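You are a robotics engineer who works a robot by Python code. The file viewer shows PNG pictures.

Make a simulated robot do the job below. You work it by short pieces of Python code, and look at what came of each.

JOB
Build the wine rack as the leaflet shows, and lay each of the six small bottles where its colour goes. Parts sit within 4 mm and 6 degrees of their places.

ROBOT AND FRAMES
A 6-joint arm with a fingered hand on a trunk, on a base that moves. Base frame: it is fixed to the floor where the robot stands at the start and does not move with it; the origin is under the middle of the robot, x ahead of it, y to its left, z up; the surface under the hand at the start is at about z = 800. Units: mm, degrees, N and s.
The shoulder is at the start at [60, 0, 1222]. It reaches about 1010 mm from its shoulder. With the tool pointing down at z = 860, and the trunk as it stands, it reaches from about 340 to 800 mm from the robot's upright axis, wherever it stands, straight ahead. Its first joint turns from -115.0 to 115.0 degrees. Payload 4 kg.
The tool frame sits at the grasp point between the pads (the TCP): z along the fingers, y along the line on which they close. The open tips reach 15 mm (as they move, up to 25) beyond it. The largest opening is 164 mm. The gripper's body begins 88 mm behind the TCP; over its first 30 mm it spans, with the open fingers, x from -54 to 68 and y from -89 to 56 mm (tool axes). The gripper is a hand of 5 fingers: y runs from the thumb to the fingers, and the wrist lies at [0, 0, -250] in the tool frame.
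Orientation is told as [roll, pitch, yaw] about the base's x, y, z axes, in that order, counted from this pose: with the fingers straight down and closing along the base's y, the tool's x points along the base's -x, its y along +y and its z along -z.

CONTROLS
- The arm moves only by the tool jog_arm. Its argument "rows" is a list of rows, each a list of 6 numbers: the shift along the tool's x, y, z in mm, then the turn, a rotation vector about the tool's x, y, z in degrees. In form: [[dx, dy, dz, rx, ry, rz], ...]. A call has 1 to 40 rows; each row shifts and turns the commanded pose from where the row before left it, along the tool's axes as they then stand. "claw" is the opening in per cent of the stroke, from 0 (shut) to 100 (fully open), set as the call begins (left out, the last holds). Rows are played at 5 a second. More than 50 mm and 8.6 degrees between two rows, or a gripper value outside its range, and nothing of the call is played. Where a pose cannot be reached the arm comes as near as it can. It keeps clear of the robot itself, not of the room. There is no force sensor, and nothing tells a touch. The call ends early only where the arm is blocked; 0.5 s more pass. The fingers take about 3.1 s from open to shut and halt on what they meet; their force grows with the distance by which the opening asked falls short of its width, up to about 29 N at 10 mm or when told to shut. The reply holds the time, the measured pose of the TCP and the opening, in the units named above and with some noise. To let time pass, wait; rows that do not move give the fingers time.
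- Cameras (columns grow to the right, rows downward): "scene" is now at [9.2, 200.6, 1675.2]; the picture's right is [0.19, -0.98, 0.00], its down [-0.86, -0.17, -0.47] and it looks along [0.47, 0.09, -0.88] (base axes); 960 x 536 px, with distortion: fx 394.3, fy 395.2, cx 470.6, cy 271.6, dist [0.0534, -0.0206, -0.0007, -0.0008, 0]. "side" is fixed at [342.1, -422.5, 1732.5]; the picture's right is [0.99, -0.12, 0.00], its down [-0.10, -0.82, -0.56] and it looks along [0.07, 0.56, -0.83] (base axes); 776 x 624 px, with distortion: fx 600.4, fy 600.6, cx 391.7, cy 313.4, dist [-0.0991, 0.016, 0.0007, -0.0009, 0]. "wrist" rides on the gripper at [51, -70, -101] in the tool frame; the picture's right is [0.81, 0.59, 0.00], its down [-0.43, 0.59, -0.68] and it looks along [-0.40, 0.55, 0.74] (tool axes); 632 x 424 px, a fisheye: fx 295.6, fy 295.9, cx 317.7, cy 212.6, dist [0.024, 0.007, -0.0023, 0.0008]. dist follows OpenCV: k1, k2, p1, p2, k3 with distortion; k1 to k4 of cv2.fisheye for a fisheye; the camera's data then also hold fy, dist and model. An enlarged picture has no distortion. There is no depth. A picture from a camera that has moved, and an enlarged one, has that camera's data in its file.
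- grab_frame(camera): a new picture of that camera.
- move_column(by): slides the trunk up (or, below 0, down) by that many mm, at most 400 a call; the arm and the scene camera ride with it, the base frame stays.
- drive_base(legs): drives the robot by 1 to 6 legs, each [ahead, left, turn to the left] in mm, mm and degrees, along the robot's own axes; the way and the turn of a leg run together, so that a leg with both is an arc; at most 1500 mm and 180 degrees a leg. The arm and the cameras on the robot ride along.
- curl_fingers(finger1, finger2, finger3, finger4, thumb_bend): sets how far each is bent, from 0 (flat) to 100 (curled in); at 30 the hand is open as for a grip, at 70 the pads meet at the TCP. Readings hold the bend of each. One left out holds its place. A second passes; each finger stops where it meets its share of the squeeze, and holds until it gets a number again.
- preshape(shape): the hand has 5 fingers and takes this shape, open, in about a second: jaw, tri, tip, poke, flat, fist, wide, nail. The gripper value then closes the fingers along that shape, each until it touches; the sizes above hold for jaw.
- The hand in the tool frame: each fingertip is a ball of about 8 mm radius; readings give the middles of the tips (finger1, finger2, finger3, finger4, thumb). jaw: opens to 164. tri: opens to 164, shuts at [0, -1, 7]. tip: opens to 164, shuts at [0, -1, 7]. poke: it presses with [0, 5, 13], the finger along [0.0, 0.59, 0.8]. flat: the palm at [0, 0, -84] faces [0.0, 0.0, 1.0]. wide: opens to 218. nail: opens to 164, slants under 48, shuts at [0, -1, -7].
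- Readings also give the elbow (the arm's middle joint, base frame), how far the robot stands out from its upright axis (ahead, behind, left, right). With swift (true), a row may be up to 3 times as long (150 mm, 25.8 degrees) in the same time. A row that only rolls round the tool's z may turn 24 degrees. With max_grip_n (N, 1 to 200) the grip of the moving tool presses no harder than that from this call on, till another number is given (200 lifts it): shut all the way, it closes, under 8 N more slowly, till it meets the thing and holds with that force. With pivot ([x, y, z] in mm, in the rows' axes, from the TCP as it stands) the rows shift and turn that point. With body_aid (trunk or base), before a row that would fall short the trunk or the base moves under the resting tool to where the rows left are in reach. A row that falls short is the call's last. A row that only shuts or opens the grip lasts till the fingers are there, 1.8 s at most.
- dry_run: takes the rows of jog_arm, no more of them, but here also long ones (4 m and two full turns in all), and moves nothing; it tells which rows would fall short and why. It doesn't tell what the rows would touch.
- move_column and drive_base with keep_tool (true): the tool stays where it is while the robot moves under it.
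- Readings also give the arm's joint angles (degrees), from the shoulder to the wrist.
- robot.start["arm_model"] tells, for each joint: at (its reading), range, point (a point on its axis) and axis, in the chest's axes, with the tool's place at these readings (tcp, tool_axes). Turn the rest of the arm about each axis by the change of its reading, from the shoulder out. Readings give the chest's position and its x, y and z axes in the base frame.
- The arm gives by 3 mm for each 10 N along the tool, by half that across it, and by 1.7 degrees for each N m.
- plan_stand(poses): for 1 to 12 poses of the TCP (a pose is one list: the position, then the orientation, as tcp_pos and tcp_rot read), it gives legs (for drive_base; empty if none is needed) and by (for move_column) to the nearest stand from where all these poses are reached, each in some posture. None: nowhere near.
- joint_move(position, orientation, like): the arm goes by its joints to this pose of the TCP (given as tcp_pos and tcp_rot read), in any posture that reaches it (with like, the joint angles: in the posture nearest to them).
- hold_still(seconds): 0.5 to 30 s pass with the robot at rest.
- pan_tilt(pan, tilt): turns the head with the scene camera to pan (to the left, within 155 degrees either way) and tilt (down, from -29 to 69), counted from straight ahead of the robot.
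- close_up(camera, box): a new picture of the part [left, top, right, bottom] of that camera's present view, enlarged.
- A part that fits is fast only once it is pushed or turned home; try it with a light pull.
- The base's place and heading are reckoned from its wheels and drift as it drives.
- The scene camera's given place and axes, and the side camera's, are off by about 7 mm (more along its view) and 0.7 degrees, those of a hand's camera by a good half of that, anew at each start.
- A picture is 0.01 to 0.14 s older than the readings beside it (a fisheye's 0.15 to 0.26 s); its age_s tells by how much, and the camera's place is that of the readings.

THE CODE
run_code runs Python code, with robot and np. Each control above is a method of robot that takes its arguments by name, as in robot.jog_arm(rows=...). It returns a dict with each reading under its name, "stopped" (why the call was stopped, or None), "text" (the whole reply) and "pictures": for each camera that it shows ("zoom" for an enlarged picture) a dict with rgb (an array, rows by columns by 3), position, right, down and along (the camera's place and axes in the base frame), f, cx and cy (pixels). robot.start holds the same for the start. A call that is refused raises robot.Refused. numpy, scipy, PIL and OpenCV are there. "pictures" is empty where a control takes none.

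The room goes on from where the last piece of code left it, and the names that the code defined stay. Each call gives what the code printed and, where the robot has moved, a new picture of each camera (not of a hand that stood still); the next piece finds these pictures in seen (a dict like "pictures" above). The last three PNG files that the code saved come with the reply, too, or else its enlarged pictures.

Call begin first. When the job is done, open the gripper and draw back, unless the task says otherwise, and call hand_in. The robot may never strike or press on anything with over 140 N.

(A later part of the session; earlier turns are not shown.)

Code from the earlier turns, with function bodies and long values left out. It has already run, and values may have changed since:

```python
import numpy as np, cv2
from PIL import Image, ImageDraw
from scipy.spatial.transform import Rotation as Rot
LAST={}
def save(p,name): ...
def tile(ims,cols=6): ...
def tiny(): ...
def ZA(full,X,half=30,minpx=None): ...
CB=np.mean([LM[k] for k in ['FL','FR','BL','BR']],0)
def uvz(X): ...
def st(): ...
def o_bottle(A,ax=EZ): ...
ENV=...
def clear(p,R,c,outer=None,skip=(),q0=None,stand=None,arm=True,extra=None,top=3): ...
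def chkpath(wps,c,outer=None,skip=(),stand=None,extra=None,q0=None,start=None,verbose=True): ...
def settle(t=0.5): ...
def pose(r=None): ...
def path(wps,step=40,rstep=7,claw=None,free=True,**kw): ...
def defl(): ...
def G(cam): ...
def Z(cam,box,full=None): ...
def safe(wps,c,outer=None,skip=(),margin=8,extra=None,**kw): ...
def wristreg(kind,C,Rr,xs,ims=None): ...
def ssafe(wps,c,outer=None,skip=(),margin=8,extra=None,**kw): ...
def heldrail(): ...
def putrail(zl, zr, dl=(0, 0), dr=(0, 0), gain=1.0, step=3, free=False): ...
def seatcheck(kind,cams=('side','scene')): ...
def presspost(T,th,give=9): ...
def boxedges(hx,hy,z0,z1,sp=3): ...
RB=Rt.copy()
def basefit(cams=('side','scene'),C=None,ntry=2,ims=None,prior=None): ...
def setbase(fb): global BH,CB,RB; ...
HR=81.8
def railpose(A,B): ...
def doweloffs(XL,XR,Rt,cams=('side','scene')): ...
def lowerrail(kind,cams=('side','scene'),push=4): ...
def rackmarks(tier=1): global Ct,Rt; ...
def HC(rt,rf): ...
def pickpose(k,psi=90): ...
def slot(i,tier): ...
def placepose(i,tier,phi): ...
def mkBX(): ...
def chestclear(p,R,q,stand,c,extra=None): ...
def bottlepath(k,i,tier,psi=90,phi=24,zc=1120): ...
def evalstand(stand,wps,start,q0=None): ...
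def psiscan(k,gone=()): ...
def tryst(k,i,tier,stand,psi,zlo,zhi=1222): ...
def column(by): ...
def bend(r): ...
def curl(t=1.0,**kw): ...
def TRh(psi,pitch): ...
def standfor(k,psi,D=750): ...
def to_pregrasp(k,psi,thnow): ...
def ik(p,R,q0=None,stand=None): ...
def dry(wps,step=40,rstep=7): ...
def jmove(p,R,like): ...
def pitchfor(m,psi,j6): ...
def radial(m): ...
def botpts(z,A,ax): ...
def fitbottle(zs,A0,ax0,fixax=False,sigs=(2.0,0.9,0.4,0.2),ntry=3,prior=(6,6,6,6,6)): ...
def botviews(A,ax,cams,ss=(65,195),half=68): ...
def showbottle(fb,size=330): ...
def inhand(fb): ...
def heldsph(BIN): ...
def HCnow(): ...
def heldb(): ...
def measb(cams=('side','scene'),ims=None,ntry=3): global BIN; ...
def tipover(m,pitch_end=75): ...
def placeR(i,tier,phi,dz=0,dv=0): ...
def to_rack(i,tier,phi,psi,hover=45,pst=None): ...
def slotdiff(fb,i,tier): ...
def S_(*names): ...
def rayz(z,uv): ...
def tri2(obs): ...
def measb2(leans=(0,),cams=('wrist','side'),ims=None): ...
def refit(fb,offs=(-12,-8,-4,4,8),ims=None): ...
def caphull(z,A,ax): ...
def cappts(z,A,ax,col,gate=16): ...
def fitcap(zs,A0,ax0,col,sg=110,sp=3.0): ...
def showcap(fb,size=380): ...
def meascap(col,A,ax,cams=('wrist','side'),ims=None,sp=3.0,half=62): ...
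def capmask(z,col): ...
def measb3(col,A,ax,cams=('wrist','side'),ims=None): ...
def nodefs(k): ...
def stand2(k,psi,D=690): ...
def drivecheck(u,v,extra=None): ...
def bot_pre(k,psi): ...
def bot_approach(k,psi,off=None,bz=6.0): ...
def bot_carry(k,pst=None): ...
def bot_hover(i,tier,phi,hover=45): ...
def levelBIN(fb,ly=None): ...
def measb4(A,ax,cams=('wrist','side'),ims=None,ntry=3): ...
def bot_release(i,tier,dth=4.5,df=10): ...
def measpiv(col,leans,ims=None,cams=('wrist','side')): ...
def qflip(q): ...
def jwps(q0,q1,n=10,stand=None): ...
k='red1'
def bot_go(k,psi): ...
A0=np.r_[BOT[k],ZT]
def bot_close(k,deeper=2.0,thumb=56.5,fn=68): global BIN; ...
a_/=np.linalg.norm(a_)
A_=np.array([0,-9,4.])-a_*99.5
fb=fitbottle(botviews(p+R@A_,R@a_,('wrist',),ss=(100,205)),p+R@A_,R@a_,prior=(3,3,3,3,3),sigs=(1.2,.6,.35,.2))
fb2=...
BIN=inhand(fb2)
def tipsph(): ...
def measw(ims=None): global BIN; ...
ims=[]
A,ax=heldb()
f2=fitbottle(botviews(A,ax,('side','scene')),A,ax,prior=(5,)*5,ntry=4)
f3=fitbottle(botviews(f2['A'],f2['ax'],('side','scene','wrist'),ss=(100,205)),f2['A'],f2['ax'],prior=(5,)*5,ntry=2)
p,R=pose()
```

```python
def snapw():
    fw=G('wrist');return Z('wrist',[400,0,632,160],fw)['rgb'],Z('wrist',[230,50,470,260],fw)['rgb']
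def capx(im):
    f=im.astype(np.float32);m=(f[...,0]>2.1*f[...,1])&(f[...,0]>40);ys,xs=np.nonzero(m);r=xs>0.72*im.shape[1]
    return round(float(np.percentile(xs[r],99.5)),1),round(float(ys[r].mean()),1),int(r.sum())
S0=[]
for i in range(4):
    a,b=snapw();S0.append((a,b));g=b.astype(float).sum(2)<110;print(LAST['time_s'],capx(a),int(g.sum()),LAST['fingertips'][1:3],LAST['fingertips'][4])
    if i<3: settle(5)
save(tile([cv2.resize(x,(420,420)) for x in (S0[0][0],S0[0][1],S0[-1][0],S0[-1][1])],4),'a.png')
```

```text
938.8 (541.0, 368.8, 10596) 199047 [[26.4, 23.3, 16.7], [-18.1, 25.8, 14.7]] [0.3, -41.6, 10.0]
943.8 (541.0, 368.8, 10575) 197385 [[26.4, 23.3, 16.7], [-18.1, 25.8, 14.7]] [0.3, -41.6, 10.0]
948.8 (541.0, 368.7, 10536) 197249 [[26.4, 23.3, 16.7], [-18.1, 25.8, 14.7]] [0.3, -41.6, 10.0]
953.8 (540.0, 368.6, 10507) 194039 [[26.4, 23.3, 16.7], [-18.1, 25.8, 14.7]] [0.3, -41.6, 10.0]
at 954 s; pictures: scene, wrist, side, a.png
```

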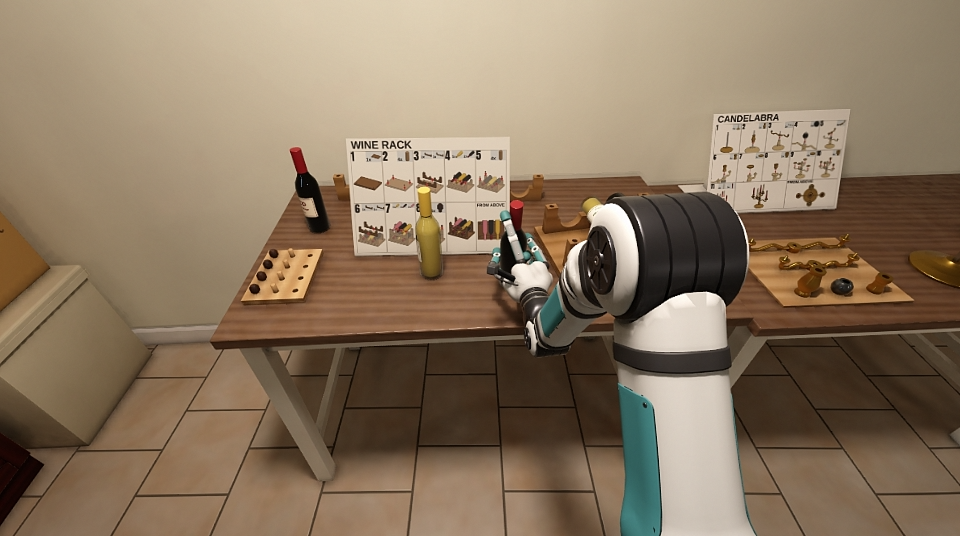

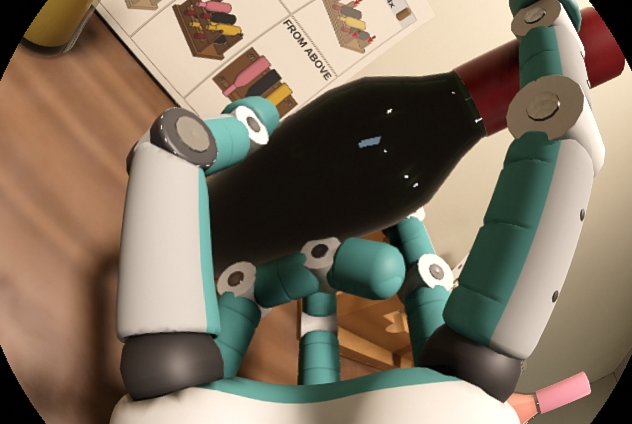

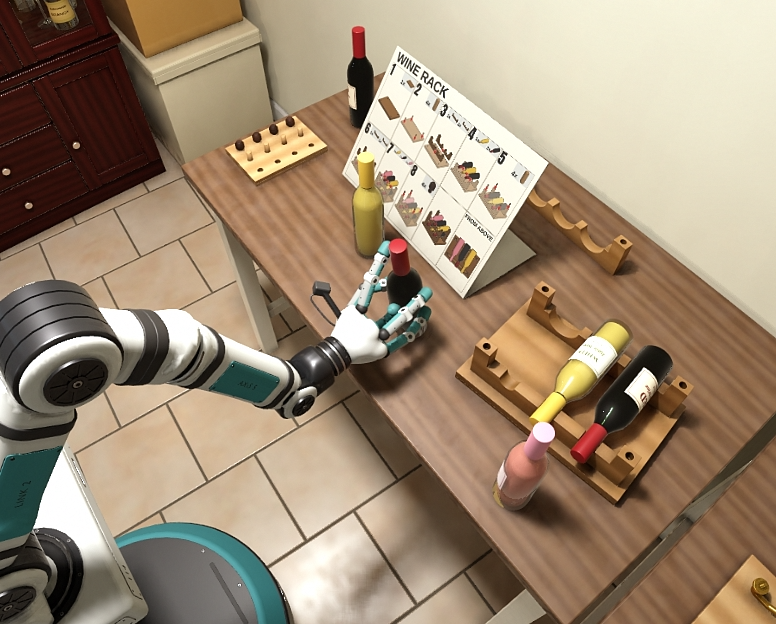

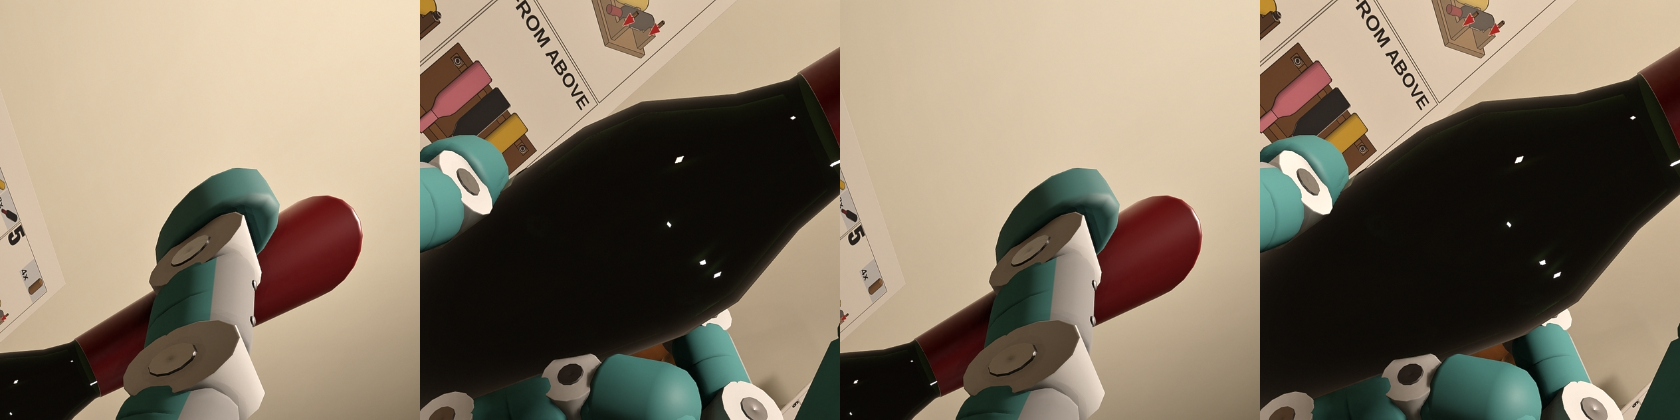

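```python
BIN=inhand(f2);ENV.pop('red1',None);p0,R0_=pose();hs=heldsph(BIN)
for pit in (20,38):
    R=Rot.from_rotvec(R0_[:,1]*np.radians(-pit)).as_matrix()@R0_
    ssafe([(p0+[0,0,6],R)],HCnow(),extra=hs,margin=2,rstep=3);settle()
    a,b=snapw();c1=capx(a);settle(4);a,b=snapw();print(pit,c1,capx(a),LAST['fingertips'][1:3],LAST['fingertips'][4],LAST['joint angles'])
    if abs(capx(a)[0]-541)>12: break
tiny()
```

```text
in hand: grip at 103.9 axis y,z [-8.5   4.91] lean y,z [-2.38 -7.76] [('side', 26), ('side', 85), ('scene', 33), ('scene', 117)] [229, 260, 251, 212]
path [(4.9, 'table', 'held'), (90.5, 'N1', 'f3'), (93.3, 'base', 'f3'), (99.8, 'leaflet', 'held')] ikerr 0.0 qmin [ -3.  23. 119.  -4. -54.  91.] qmax [ -3.  30. 121.  -3. -32.  92.]
20 (544.0, 367.5, 9266) (544.0, 367.5, 9237) [[27.1, 23.0, 17.3], [-18.1, 25.8, 14.7]] [0.3, -41.6, 10.0] [-3.0, 23.1, 0.0, 119.2, -3.7, -32.7, 92.5]
path [(12.3, 'table', 'held'), (92.1, 'N1', 'f2'), (98.7, 'base', 'held'), (129.7, 'leaflet', 'held')] ikerr 1.0 qmin [ -4.  21. 110. -19. -18.  94.] qmax [ -3.  21. 115.  -5.  -3. 108.]
38 (551.0, 362.3, 9026) (551.0, 362.2, 9016) [[27.1, 23.0, 17.3], [-18.1, 25.8, 14.7]] [0.3, -41.6, 10.0] [-3.3, 20.2, 0.0, 110.7, -23.3, -3.5, 112.2]
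at 968 s; pictures: scene, wrist, side, t.png
```

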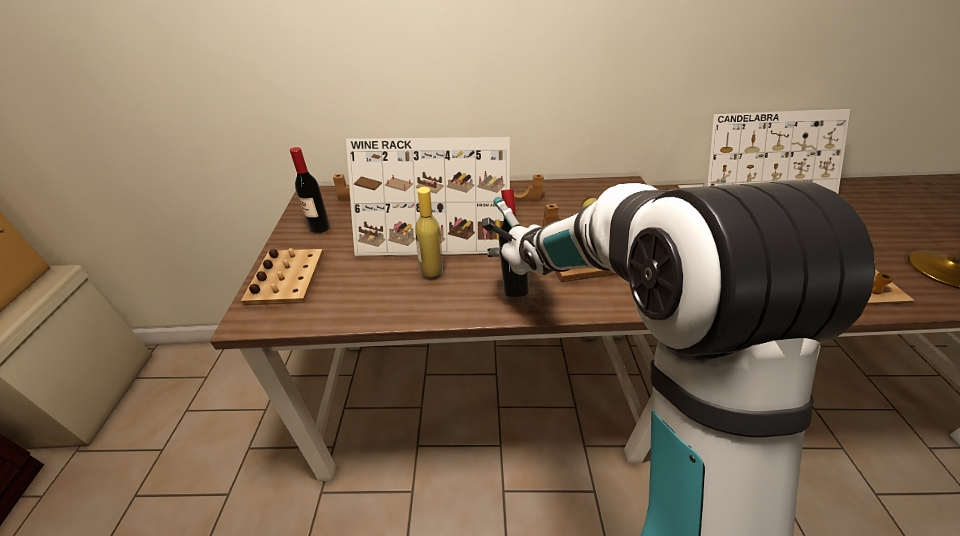

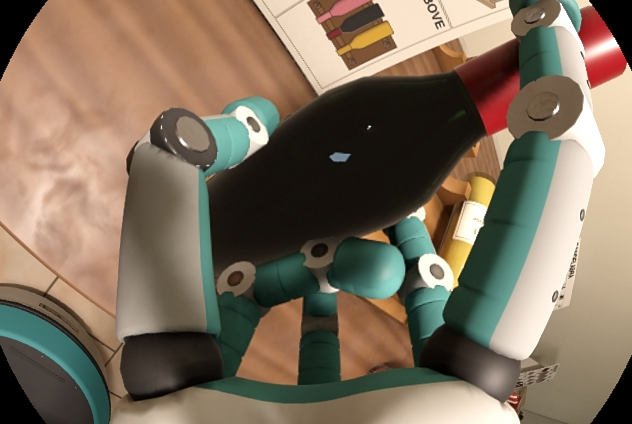

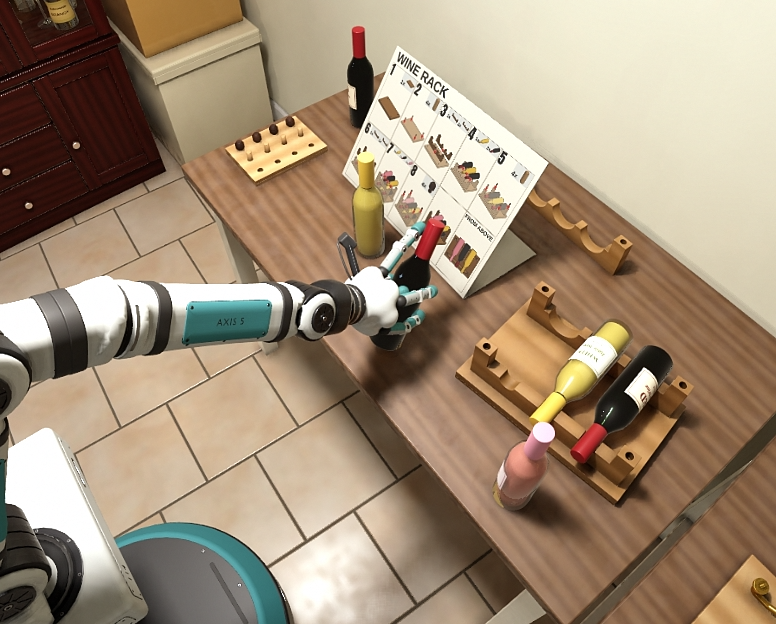

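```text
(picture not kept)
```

```python
ssafe([(p0+[0,0,8],R0_)],HCnow(),extra=hs,margin=2,rstep=2.5);st()
bot_carry(k);print(capx(snapw()[0]))
def bot_cradle(i,tier,dv,phi=62,dz=200):
    hs=heldsph(BIN);pp,Rp=placeR(i,tier,phi,dz-HR*(tier-1)*0.6,dv-40);q1,e=ik(pp,Rp,[0,40,0,100,125,-45,130]);print(q1,e)
    if e>2: raise RuntimeError('ik')
    wps=jwps(LAST['joint angles'],q1,9);wps[-1]=(pp,Rp)
    safe(wps,HCnow(),extra=hs,margin=20,step=15,rstep=4);settle();st();print(LAST['fingertips'])
tiny()
```

```text
path [(10.2, 'table', 'held'), (89.4, 'N1', 'f3'), (92.8, 'base', 'f3'), (95.3, 'leaflet', 'held')] ikerr 0.2 qmin [ -3.  21. 116.  -6. -64.  91.] qmax [ -3.  33. 121.  -2. -18.  94.]
t 972.3 tcp [440.37 152.56 918.81] uvz [ 88.06 457.65 918.81] rpy [ 52.05  89.95 -92.82] w 97.2 J [-3.0, 32.6, 0.0, 121.0, -2.4, -63.7, 91.1]
path [(32.0, 'table', 'held'), (89.7, 'N1', 'f3'), (99.6, 'base', 'held'), (104.6, 'leaflet', 'held')] ikerr 0.0 qmin [ -3.  20. 121.  -3. -63.  91.] qmax [ -3.  30. 133.  -2. -61.  91.]
chest 204.9750584357161
path [(221.8, 'rose', 'held'), (225.8, 'wh1', 'held'), (233.8, 'N1', 'held'), (290.3, 'table', 'held')] ikerr 0.0 qmin [ -2.   4. 136.  -2. -60.  90.] qmax [  5.  16. 142.   0. -44.  91.]
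drive clearance (115.7, 'leaflet', 'held')
robot (array([200.03,  20.67]), np.float64(-0.2821266787094956)) None
localize ['B2R', 'FL', 'FR', 'BL'] shift [-2.54  2.8 ] rot 0.317 res [0.35 0.04 0.19 0.46]
t 986.1 tcp [ 687.73  107.85 1203.9 ] uvz [ 250.47  649.52 1203.9 ] rpy [  -0.3    78.   -155.17] w 97.2 J [5.1, 4.1, 0.0, 141.4, -0.5, -43.5, 90.4]
[[109.8, -36.1, -9.0], [27.1, 23.0, 17.3], [-18.1, 25.8, 14.7], [19.6, 8.8, -44.5], [0.3, -41.6, 10.0]]
(539.0, 366.5, 7717)
at 986 s; pictures: scene, wrist, side, t.png
```

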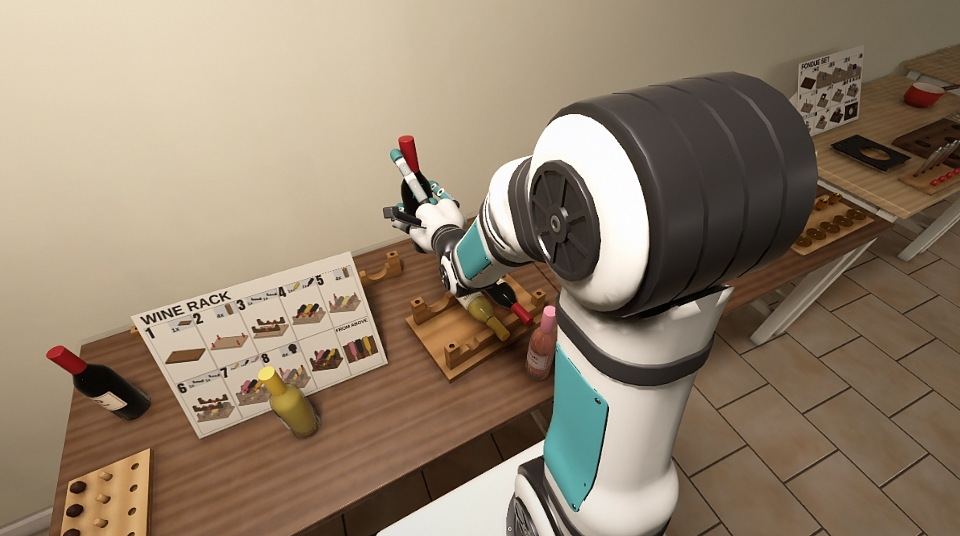

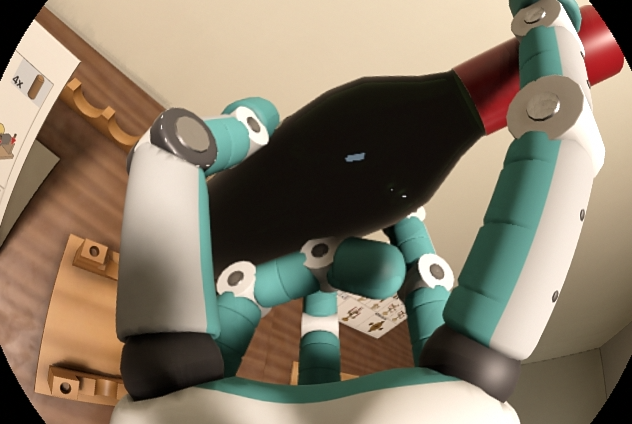

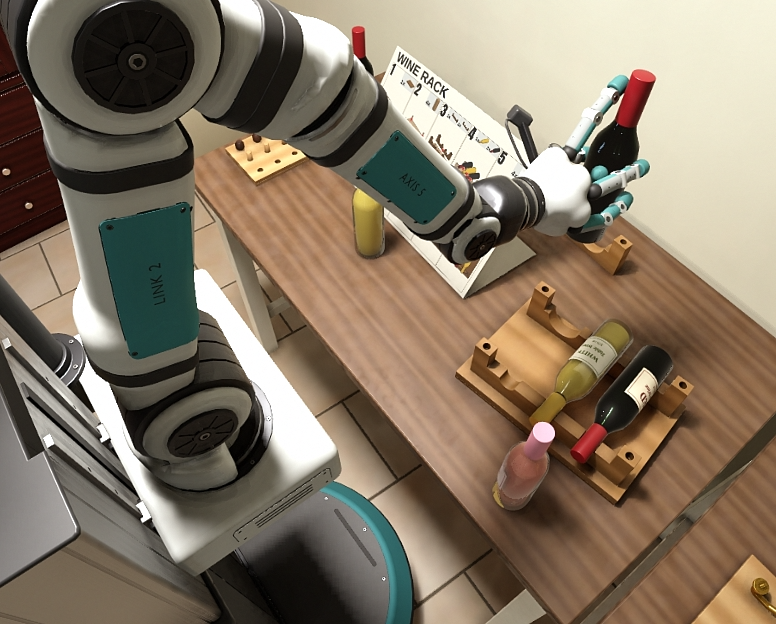

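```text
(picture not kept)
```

```python
a_=np.array([1,np.radians(-2.0),np.radians(-8.5)]);a_/=np.linalg.norm(a_);BIN=(np.array([0,-8,7.5])-a_*102,a_)
for phi in (26,32,38): print(phi,clear(*placeR(-1,1,phi,0,0),HCnow(),arm=False,extra=tipsph(),top=4)[0])
bot_cradle(-1,1,0);print(capx(snapw()[0]))
hs=np.vstack([heldsph(BIN),tipsph()])
ssafe([placeR(-1,1,58,100,-5),placeR(-1,1,50,48,-3)],HCnow(),extra=hs,step=14,margin=4);settle();st();print(LAST['fingertips'])
A,ax=heldb();ims=[];fb=measb4(A,ax,ims=ims);inhand(fb);slotdiff(fb,-1,1);Image.fromarray(ims[0]).save('a.png')
```

```text
26 [(-0.5, 'N1', 'f1tip'), (5.0, 'B1', 'f3'), (8.4, 'base', 'held'), (9.2, 's01', 'held')]
32 [(1.7, 'N1', 'f1tip'), (5.2, 'B1', 'f3'), (6.1, 'base', 'held'), (11.5, 's01', 'held')]
38 [(3.7, 'N1', 'f1tip'), (4.2, 'base', 'held'), (5.5, 'B1', 'f3'), (14.2, 's01', 'held')]
[-18.74  29.81   0.   119.79 105.11 -66.56 152.99] 0.07334276694856712
path [(98.1, 'rose', 'held'), (99.7, 'leaflet', 'f3'), (114.1, 'N1', 'f2'), (134.6, 'B1', 'f3')] ikerr 0.0 qmin [-19.   6. 120.   6. -67.  94.] qmax [  4.  30. 140. 105. -45. 153.]
t 994.4 tcp [ 632.     54.91 1061.41] uvz [ 268.45  574.78 1061.41] rpy [-62.19  -5.61  45.64] w 96.4 J [-18.7, 29.2, 0.0, 120.4, 104.8, -66.3, 152.8]
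[[109.8, -36.1, -9.0], [28.8, 26.2, 17.9], [-16.5, 31.1, 14.2], [20.0, 8.0, -47.4], [-0.4, -39.4, 6.9]]
(542.9, 363.1, 11224)
path [(7.6, 'B1', 'f3'), (28.2, 'N1', 'held'), (30.6, 's01', 'held'), (46.3, 'base', 'held')] ikerr 0.0 qmin [-18.  33. 109. 103. -65. 154.] qmax [-14.  48. 118. 104. -52. 160.]
t 999.1 tcp [660.57  78.6  911.32] uvz [262.22 611.37 911.32] rpy [-50.1   -7.    44.12] w 96.4 J [-14.5, 47.4, 0.0, 109.8, 103.3, -51.9, 159.9]
[[109.8, -36.1, -9.0], [28.8, 26.2, 17.9], [-16.5, 31.1, 14.2], [20.0, 8.0, -47.4], [-0.4, -39.4, 6.9]]
in hand: grip at 102.1 axis y,z [-1.79  4.31] lean y,z [-5.3  -7.56] [('wrist', 32), ('wrist', 39), ('side', 62), ('side', 86)] [138, 194, 211]
vs slot: at back rail [-9.36 -3.01 43.7 ] at front rail [-1.56 -2.72 49.18]
at 999 s; pictures: scene, wrist, side, a.png
```

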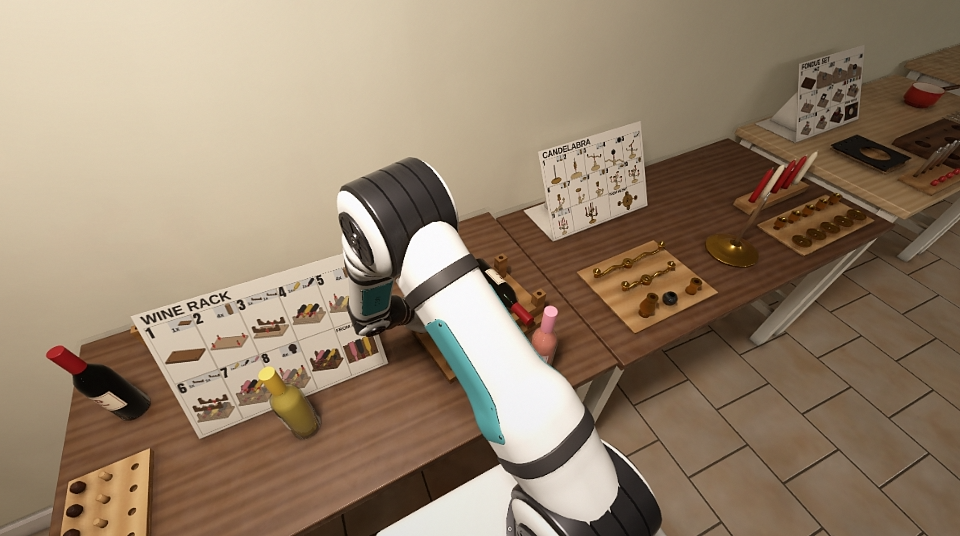

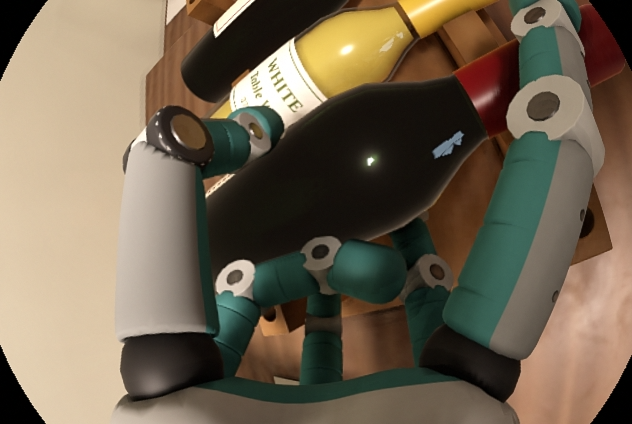

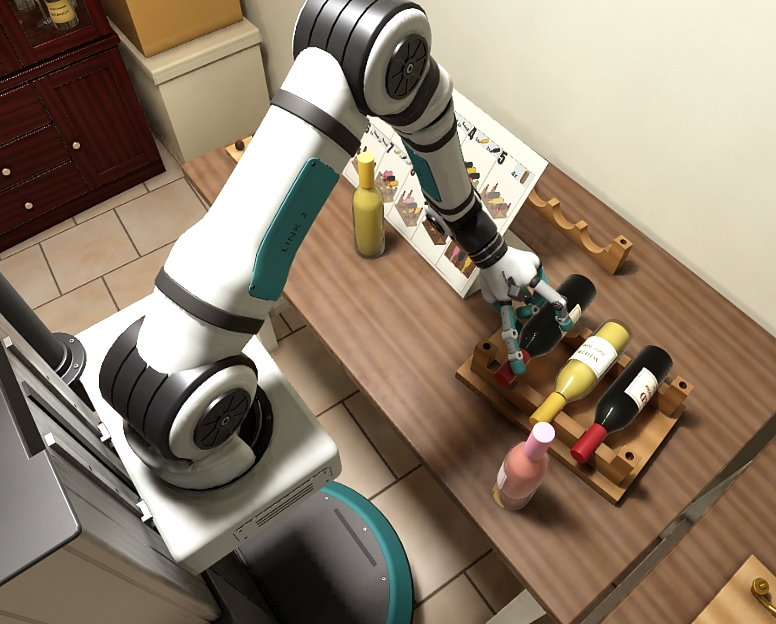

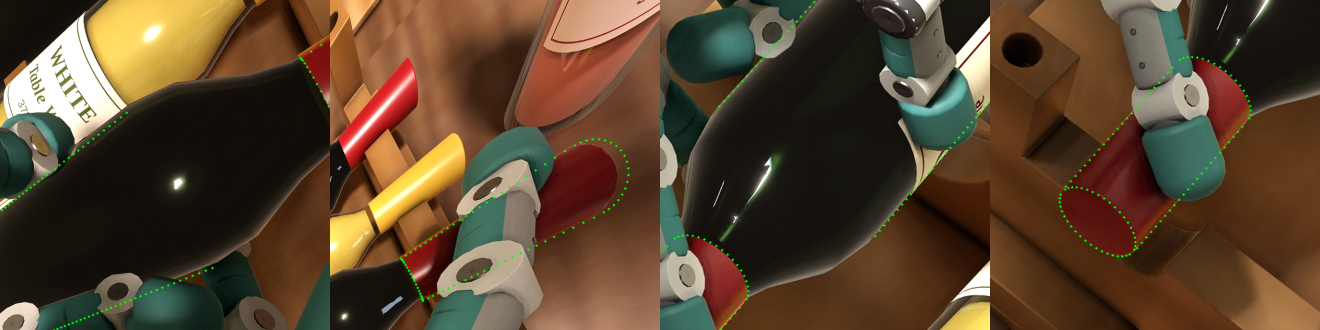

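```python
BIN=inhand(fb)
for phi in (30,36,42): print(phi,clear(*placeR(-1,1,phi,0,0),HCnow(),arm=False,extra=tipsph(),top=4)[0])
ssafe([placeR(-1,1,44,40,-1),placeR(-1,1,38,16,-1)],HCnow(),extra=tipsph(),step=6,rstep=2,margin=2);settle();st();print(LAST['fingertips'],defl())
A,ax=heldb();ims=[];fb=measb4(A,ax,ims=ims);inhand(fb);slotdiff(fb,-1,1);Image.fromarray(ims[0]).save('a.png')
```

```text
in hand: grip at 102.1 axis y,z [-1.79  4.31] lean y,z [-5.3  -7.56] [('wrist', 32), ('wrist', 39), ('side', 62), ('side', 86)] [138, 194, 211]
30 [(-0.7, 'N1', 'f1tip'), (-0.1, 'B1', 'f3'), (4.6, 'base', 'held'), (7.8, 's01', 'thtip')]
36 [(-0.1, 'B1', 'f3'), (1.5, 'N1', 'f1tip'), (2.9, 'base', 'held'), (10.8, 's01', 'thtip')]
42 [(-0.1, 'B1', 'f3'), (1.5, 'base', 'held'), (3.5, 'N1', 'f1tip'), (14.2, 's01', 'thtip')]
path [(0.9, 'B1', 'f3'), (18.2, 'N1', 'f1tip'), (18.4, 'base', 'held'), (20.2, 's01', 'thtip')] ikerr 0.0 qmin [-12.  46. 109. 106. -46. 157.] qmax [ -9.  47. 110. 108. -40. 159.]
Traceback (most recent call last):
  File "code143", line 3, in <module>
    ssafe([placeR(-1,1,44,40,-1),placeR(-1,1,38,16,-1)],HCnow(),extra=tipsph(),step=6,rstep=2,margin=2);settle();st();print(LAST['fingertips'],defl())
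    ~~~~~^^^^^^^^^^^^^^^^^^^^^^^^^^^^^^^^^^^^^^^^^^^^^^^^^^^^^^^^^^^^^^^^^^^^^^^^^^^^^^^^^^^^^^^^^^^^^^
  File "code64", line 20, in ssafe
    if w_[0][0]<margin or e>3: raise RuntimeError('unsafe path')
                               ^^^^^^^^^^^^^^^^^^^^^^^^^^^^^^^^^
RuntimeError: unsafe path
at 999 s; pictures: none, as the robot has not moved
```

```python
a_=np.array([1,np.radians(-4.2),np.radians(-7.8)]);a_/=np.linalg.norm(a_);BIN=(np.array([0,-2.8,5.0])-a_*102.1,a_)
ssafe([placeR(-1,1,44,40,-3),placeR(-1,1,37,16,-3)],HCnow(),extra=tipsph(),step=6,rstep=2,margin=2);settle();st();print(LAST['fingertips'],defl())
A,ax=heldb();ims=[];fb=measb4(A,ax,ims=ims);inhand(fb);slotdiff(fb,-1,1);Image.fromarray(ims[0]).save('a.png')
Image.fromarray(ZA(G('side'),CB+RB@[-105,30,60],90)['rgb']).save('b.png')
```

```text
path [(4.1, 'B1', 'f3'), (18.8, 'base', 'held'), (19.0, 'N1', 'f1tip'), (20.6, 's01', 'thtip')] ikerr 0.0 qmin [-12.  46. 110. 106. -46. 156.] qmax [ -9.  46. 110. 108. -39. 158.]
t 1002.9 tcp [664.12  74.45 882.48] uvz [267.59 612.37 882.48] rpy [-36.81  -8.78  40.24] w 96.4 J [-9.0, 46.1, 0.0, 110.3, 107.8, -38.8, 156.2]
[[109.8, -36.1, -9.0], [28.8, 26.2, 17.9], [-16.0, 31.5, 15.0], [20.1, 7.6, -46.2], [-0.4, -39.4, 6.9]] [-0.22  0.58 -0.28]
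in hand: grip at 102.6 axis y,z [-2.38  6.16] lean y,z [-4.81 -7.69] [('wrist', 25), ('wrist', 63), ('side', 50), ('side', 81)] [220, 111, 219]
vs slot: at back rail [-0.52 -2.14 14.43] at front rail [ 1.06 -2.13 15.25]
at 1003 s; pictures: scene, wrist, side, a.png, b.png
```

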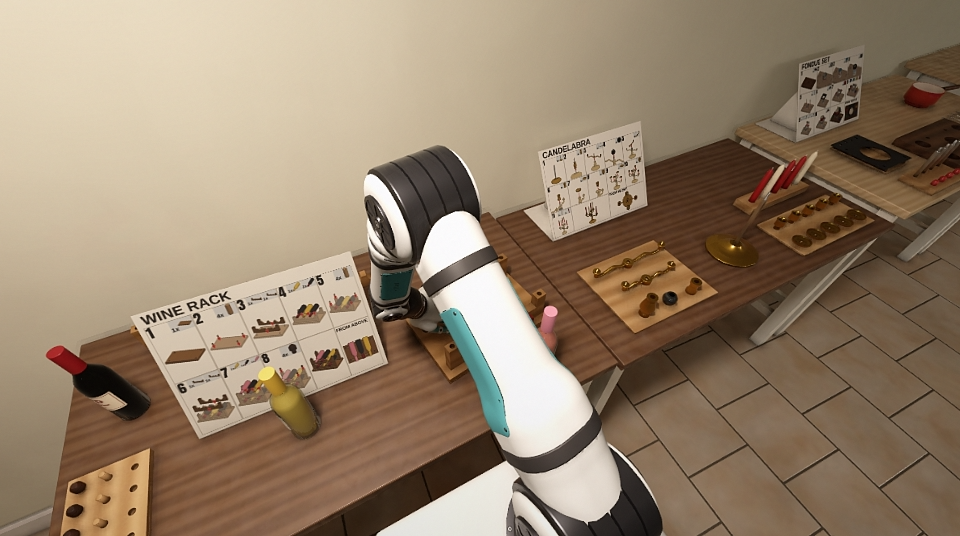

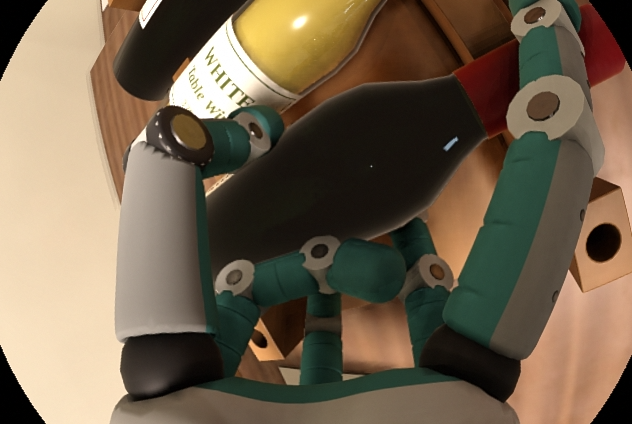

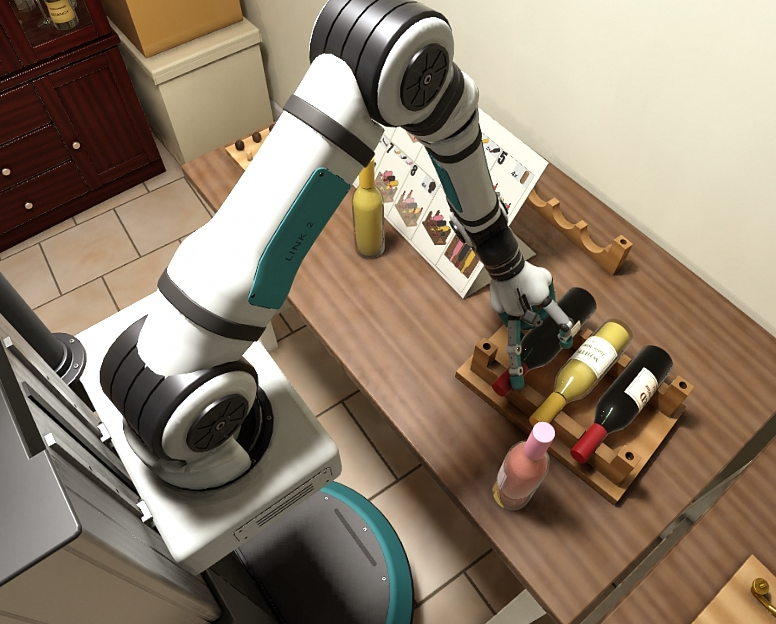

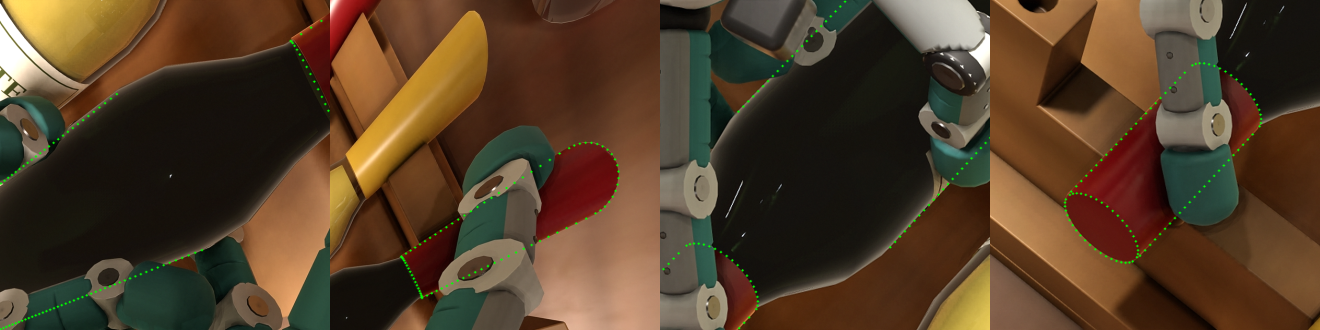

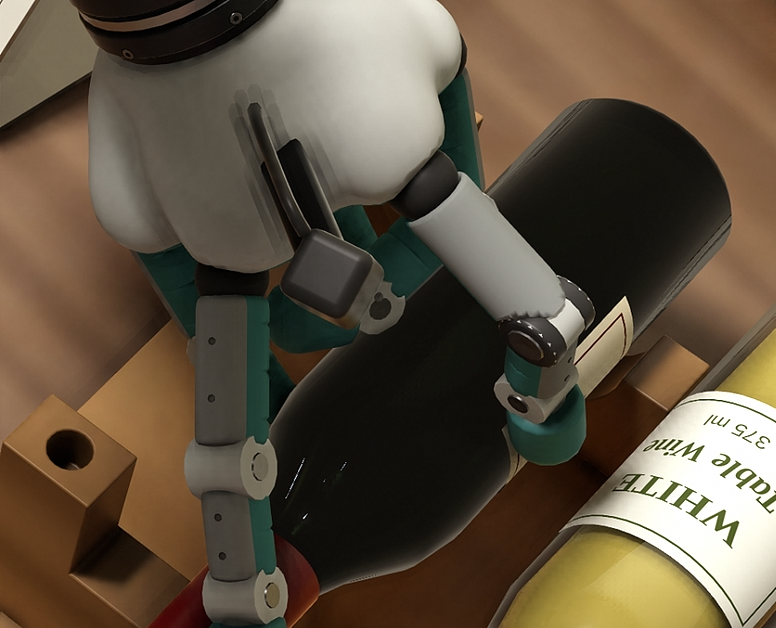

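```python
p,R=pose()
for dz in (9,12.5,15):
    path([(p+RB[:,1]*1.0-[0,0,dz],R)],step=2,free=False);settle();print(dz,defl(),LAST['fingertips'])
A0,ax0=slot(-1,1);ims=[];fb=measb4(A0,ax0,ims=ims);inhand(fb);slotdiff(fb,-1,1);Image.fromarray(ims[0]).save('a.png')
ENV['s-11']=o_bottle(A0,ax0);p,R=pose()
for rt,r2,r3 in((47,40,43),(47,42,46)):
    c=dict(f1=135,f4=-75,th=(rt-8)/.82,f2=(r2-8)/.82,f3=(r3-8)/.82);print(clear(p,R,c,arm=False,top=5)[0])
```

```text
9 [-0.02 -0.32 -0.38] [[109.8, -36.1, -9.0], [28.8, 26.2, 17.9], [-16.0, 31.5, 15.0], [20.1, 7.6, -46.2], [-0.4, -39.4, 6.9]]
12.5 [ 1.96 -1.27 -0.18] [[109.8, -36.1, -9.0], [28.8, 26.2, 17.9], [-16.0, 31.5, 15.0], [20.1, 7.6, -46.2], [-0.4, -39.4, 6.9]]
15 [ 0.91 -0.7  -0.08] [[109.8, -36.1, -9.0], [28.8, 26.2, 17.9], [-16.0, 31.5, 15.0], [20.1, 7.6, -46.2], [-0.4, -39.4, 6.9]]
in hand: grip at 102.3 axis y,z [-3.55  6.01] lean y,z [-4.07 -7.63] [('wrist', 28), ('wrist', 67), ('side', 44), ('side', 80)] [220, 115, 213]
vs slot: at back rail [ 0.88 -1.51  0.75] at front rail [ 0.91 -1.51  0.19]
[(-3.6, 's-11', 'f3tip'), (0.7, 'B1', 'f3'), (5.7, 'N1', 'f1tip'), (9.4, 'base', 'f2tip'), (9.8, 's01', 'thtip')]
[(-1.5, 's-11', 'f4'), (0.2, 'B1', 'f3'), (5.7, 'N1', 'f1tip'), (8.3, 'base', 'f2tip'), (9.8, 's01', 'thtip')]
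at 1007 s; pictures: scene, wrist, side, a.png
```

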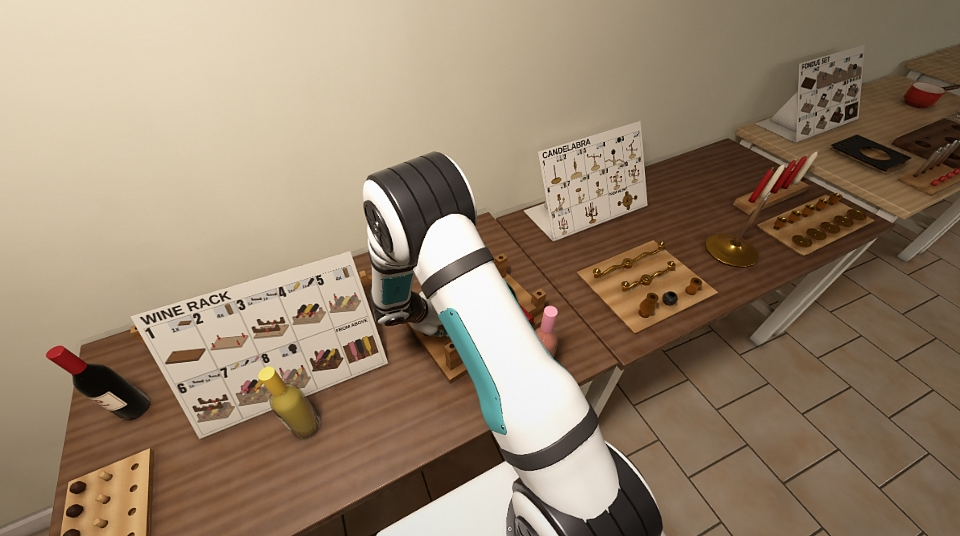

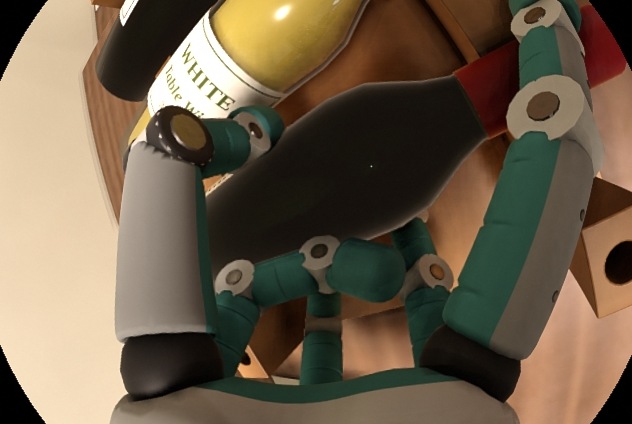

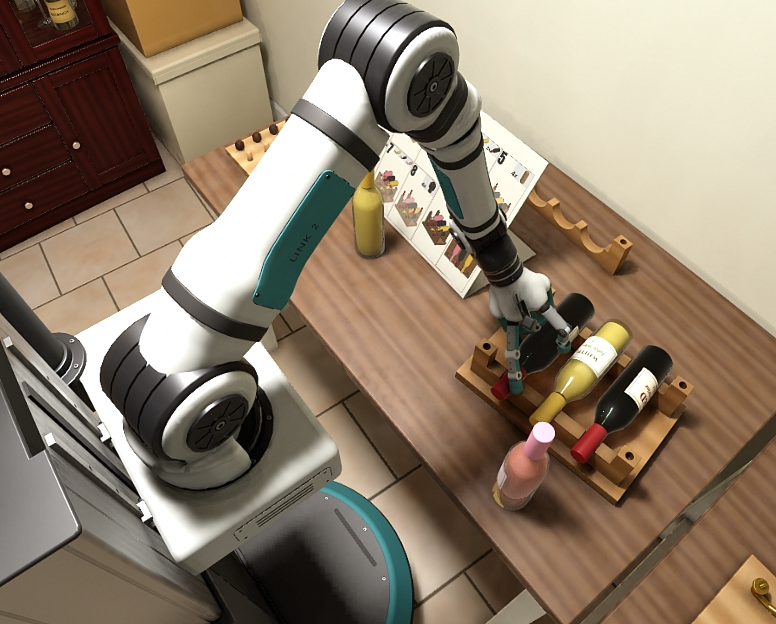

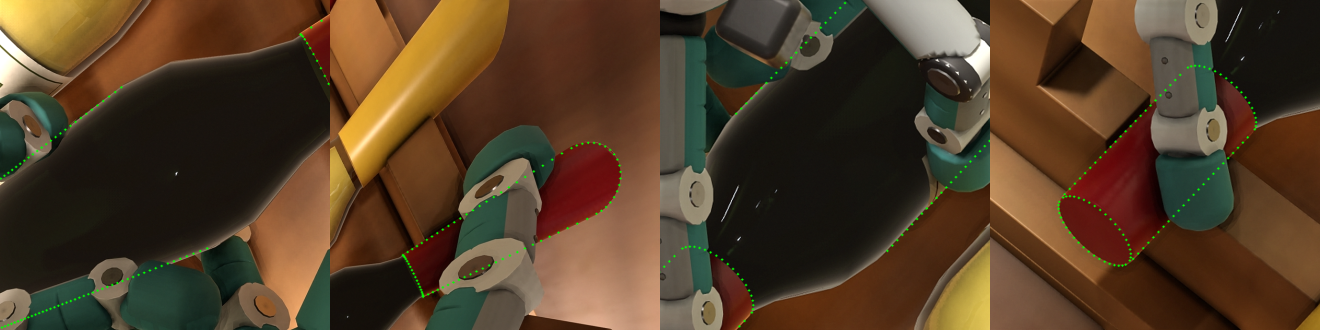

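```python
def bot_release2(i,tier,rt=48,r2=41,r3=44,fwd=2.5,side=2.0):
    curl(0.8,thumb_bend=bend(rt),finger2=bend(r2),finger3=bend(r3))
    ENV['s%d%d'%(i,tier)]=o_bottle(*slot(i,tier));p,R=pose();print(defl())
    p1=p-RB[:,1]*fwd+R[:,1]*side-R[:,2]*3
    print(clear(p,R,HCnow(),arm=False,top=4)[0],clear(p1,R,HCnow(),arm=False,top=4)[0])
    w_,e,q=chkpath([(p1,R),(p1-R[:,2]*12,R),(p1-R[:,2]*60,R),(p1-R[:,2]*60+[0,0,120],R)],HCnow())
    if w_[0][0]<-3: raise RuntimeError('tight retreat')
    path([(p1,R),(p1-R[:,2]*24,R)],step=4,free=False);path([(p1-R[:,2]*60,R),(p1-R[:,2]*60+[0,0,120],R)],step=20);settle();st()
    A0,ax0=slot(i,tier);ims=[];fb=measb4(A0,ax0,cams=('wrist','side'),ims=ims);slotdiff(fb,i,tier);Image.fromarray(ims[0]).save('a.png')
bot_release2(-1,1)
```

```text
bend [8.0, 48.0, 52.0, 100.0, 50.0] tips [[109.8, -36.1, -9.0], [24.4, 48.3, 7.2], [-21.7, 35.0, 11.9], [20.0, 5.8, -46.6], [-0.1, -49.7, 6.6]]
[ 0.56 -0.29  0.52]
[(-5.0, 's-11', 'f3tip'), (1.1, 'B1', 'f3'), (1.4, 'base', 'f2tip'), (3.7, 'N1', 'f1tip')] [(-2.6, 's-11', 'f3tip'), (2.6, 'base', 'f2tip'), (4.7, 'B1', 'f3'), (5.2, 'N1', 'f1tip')]
path [(-2.6, 's-11', 'f3tip'), (2.6, 'base', 'f2tip'), (4.7, 'B1', 'f3'), (5.2, 'N1', 'f1tip')] ikerr 0.0 qmin [-14.  26. 109. 107. -48. 137.] qmax [-10.  48. 115. 126. -39. 158.]
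t 1014.0 tcp [ 632.53   99.14 1036.47] uvz [ 230.41  597.35 1036.47] rpy [-36.83  -8.8   40.24] w 97.0 J [-13.8, 25.2, 0.0, 115.4, 125.6, -48.4, 137.3]
vs slot: at back rail [ 0.82 -0.55 -0.17] at front rail [-0.32 -0.55 -0.98]
at 1014 s; pictures: scene, wrist, side, a.png
```

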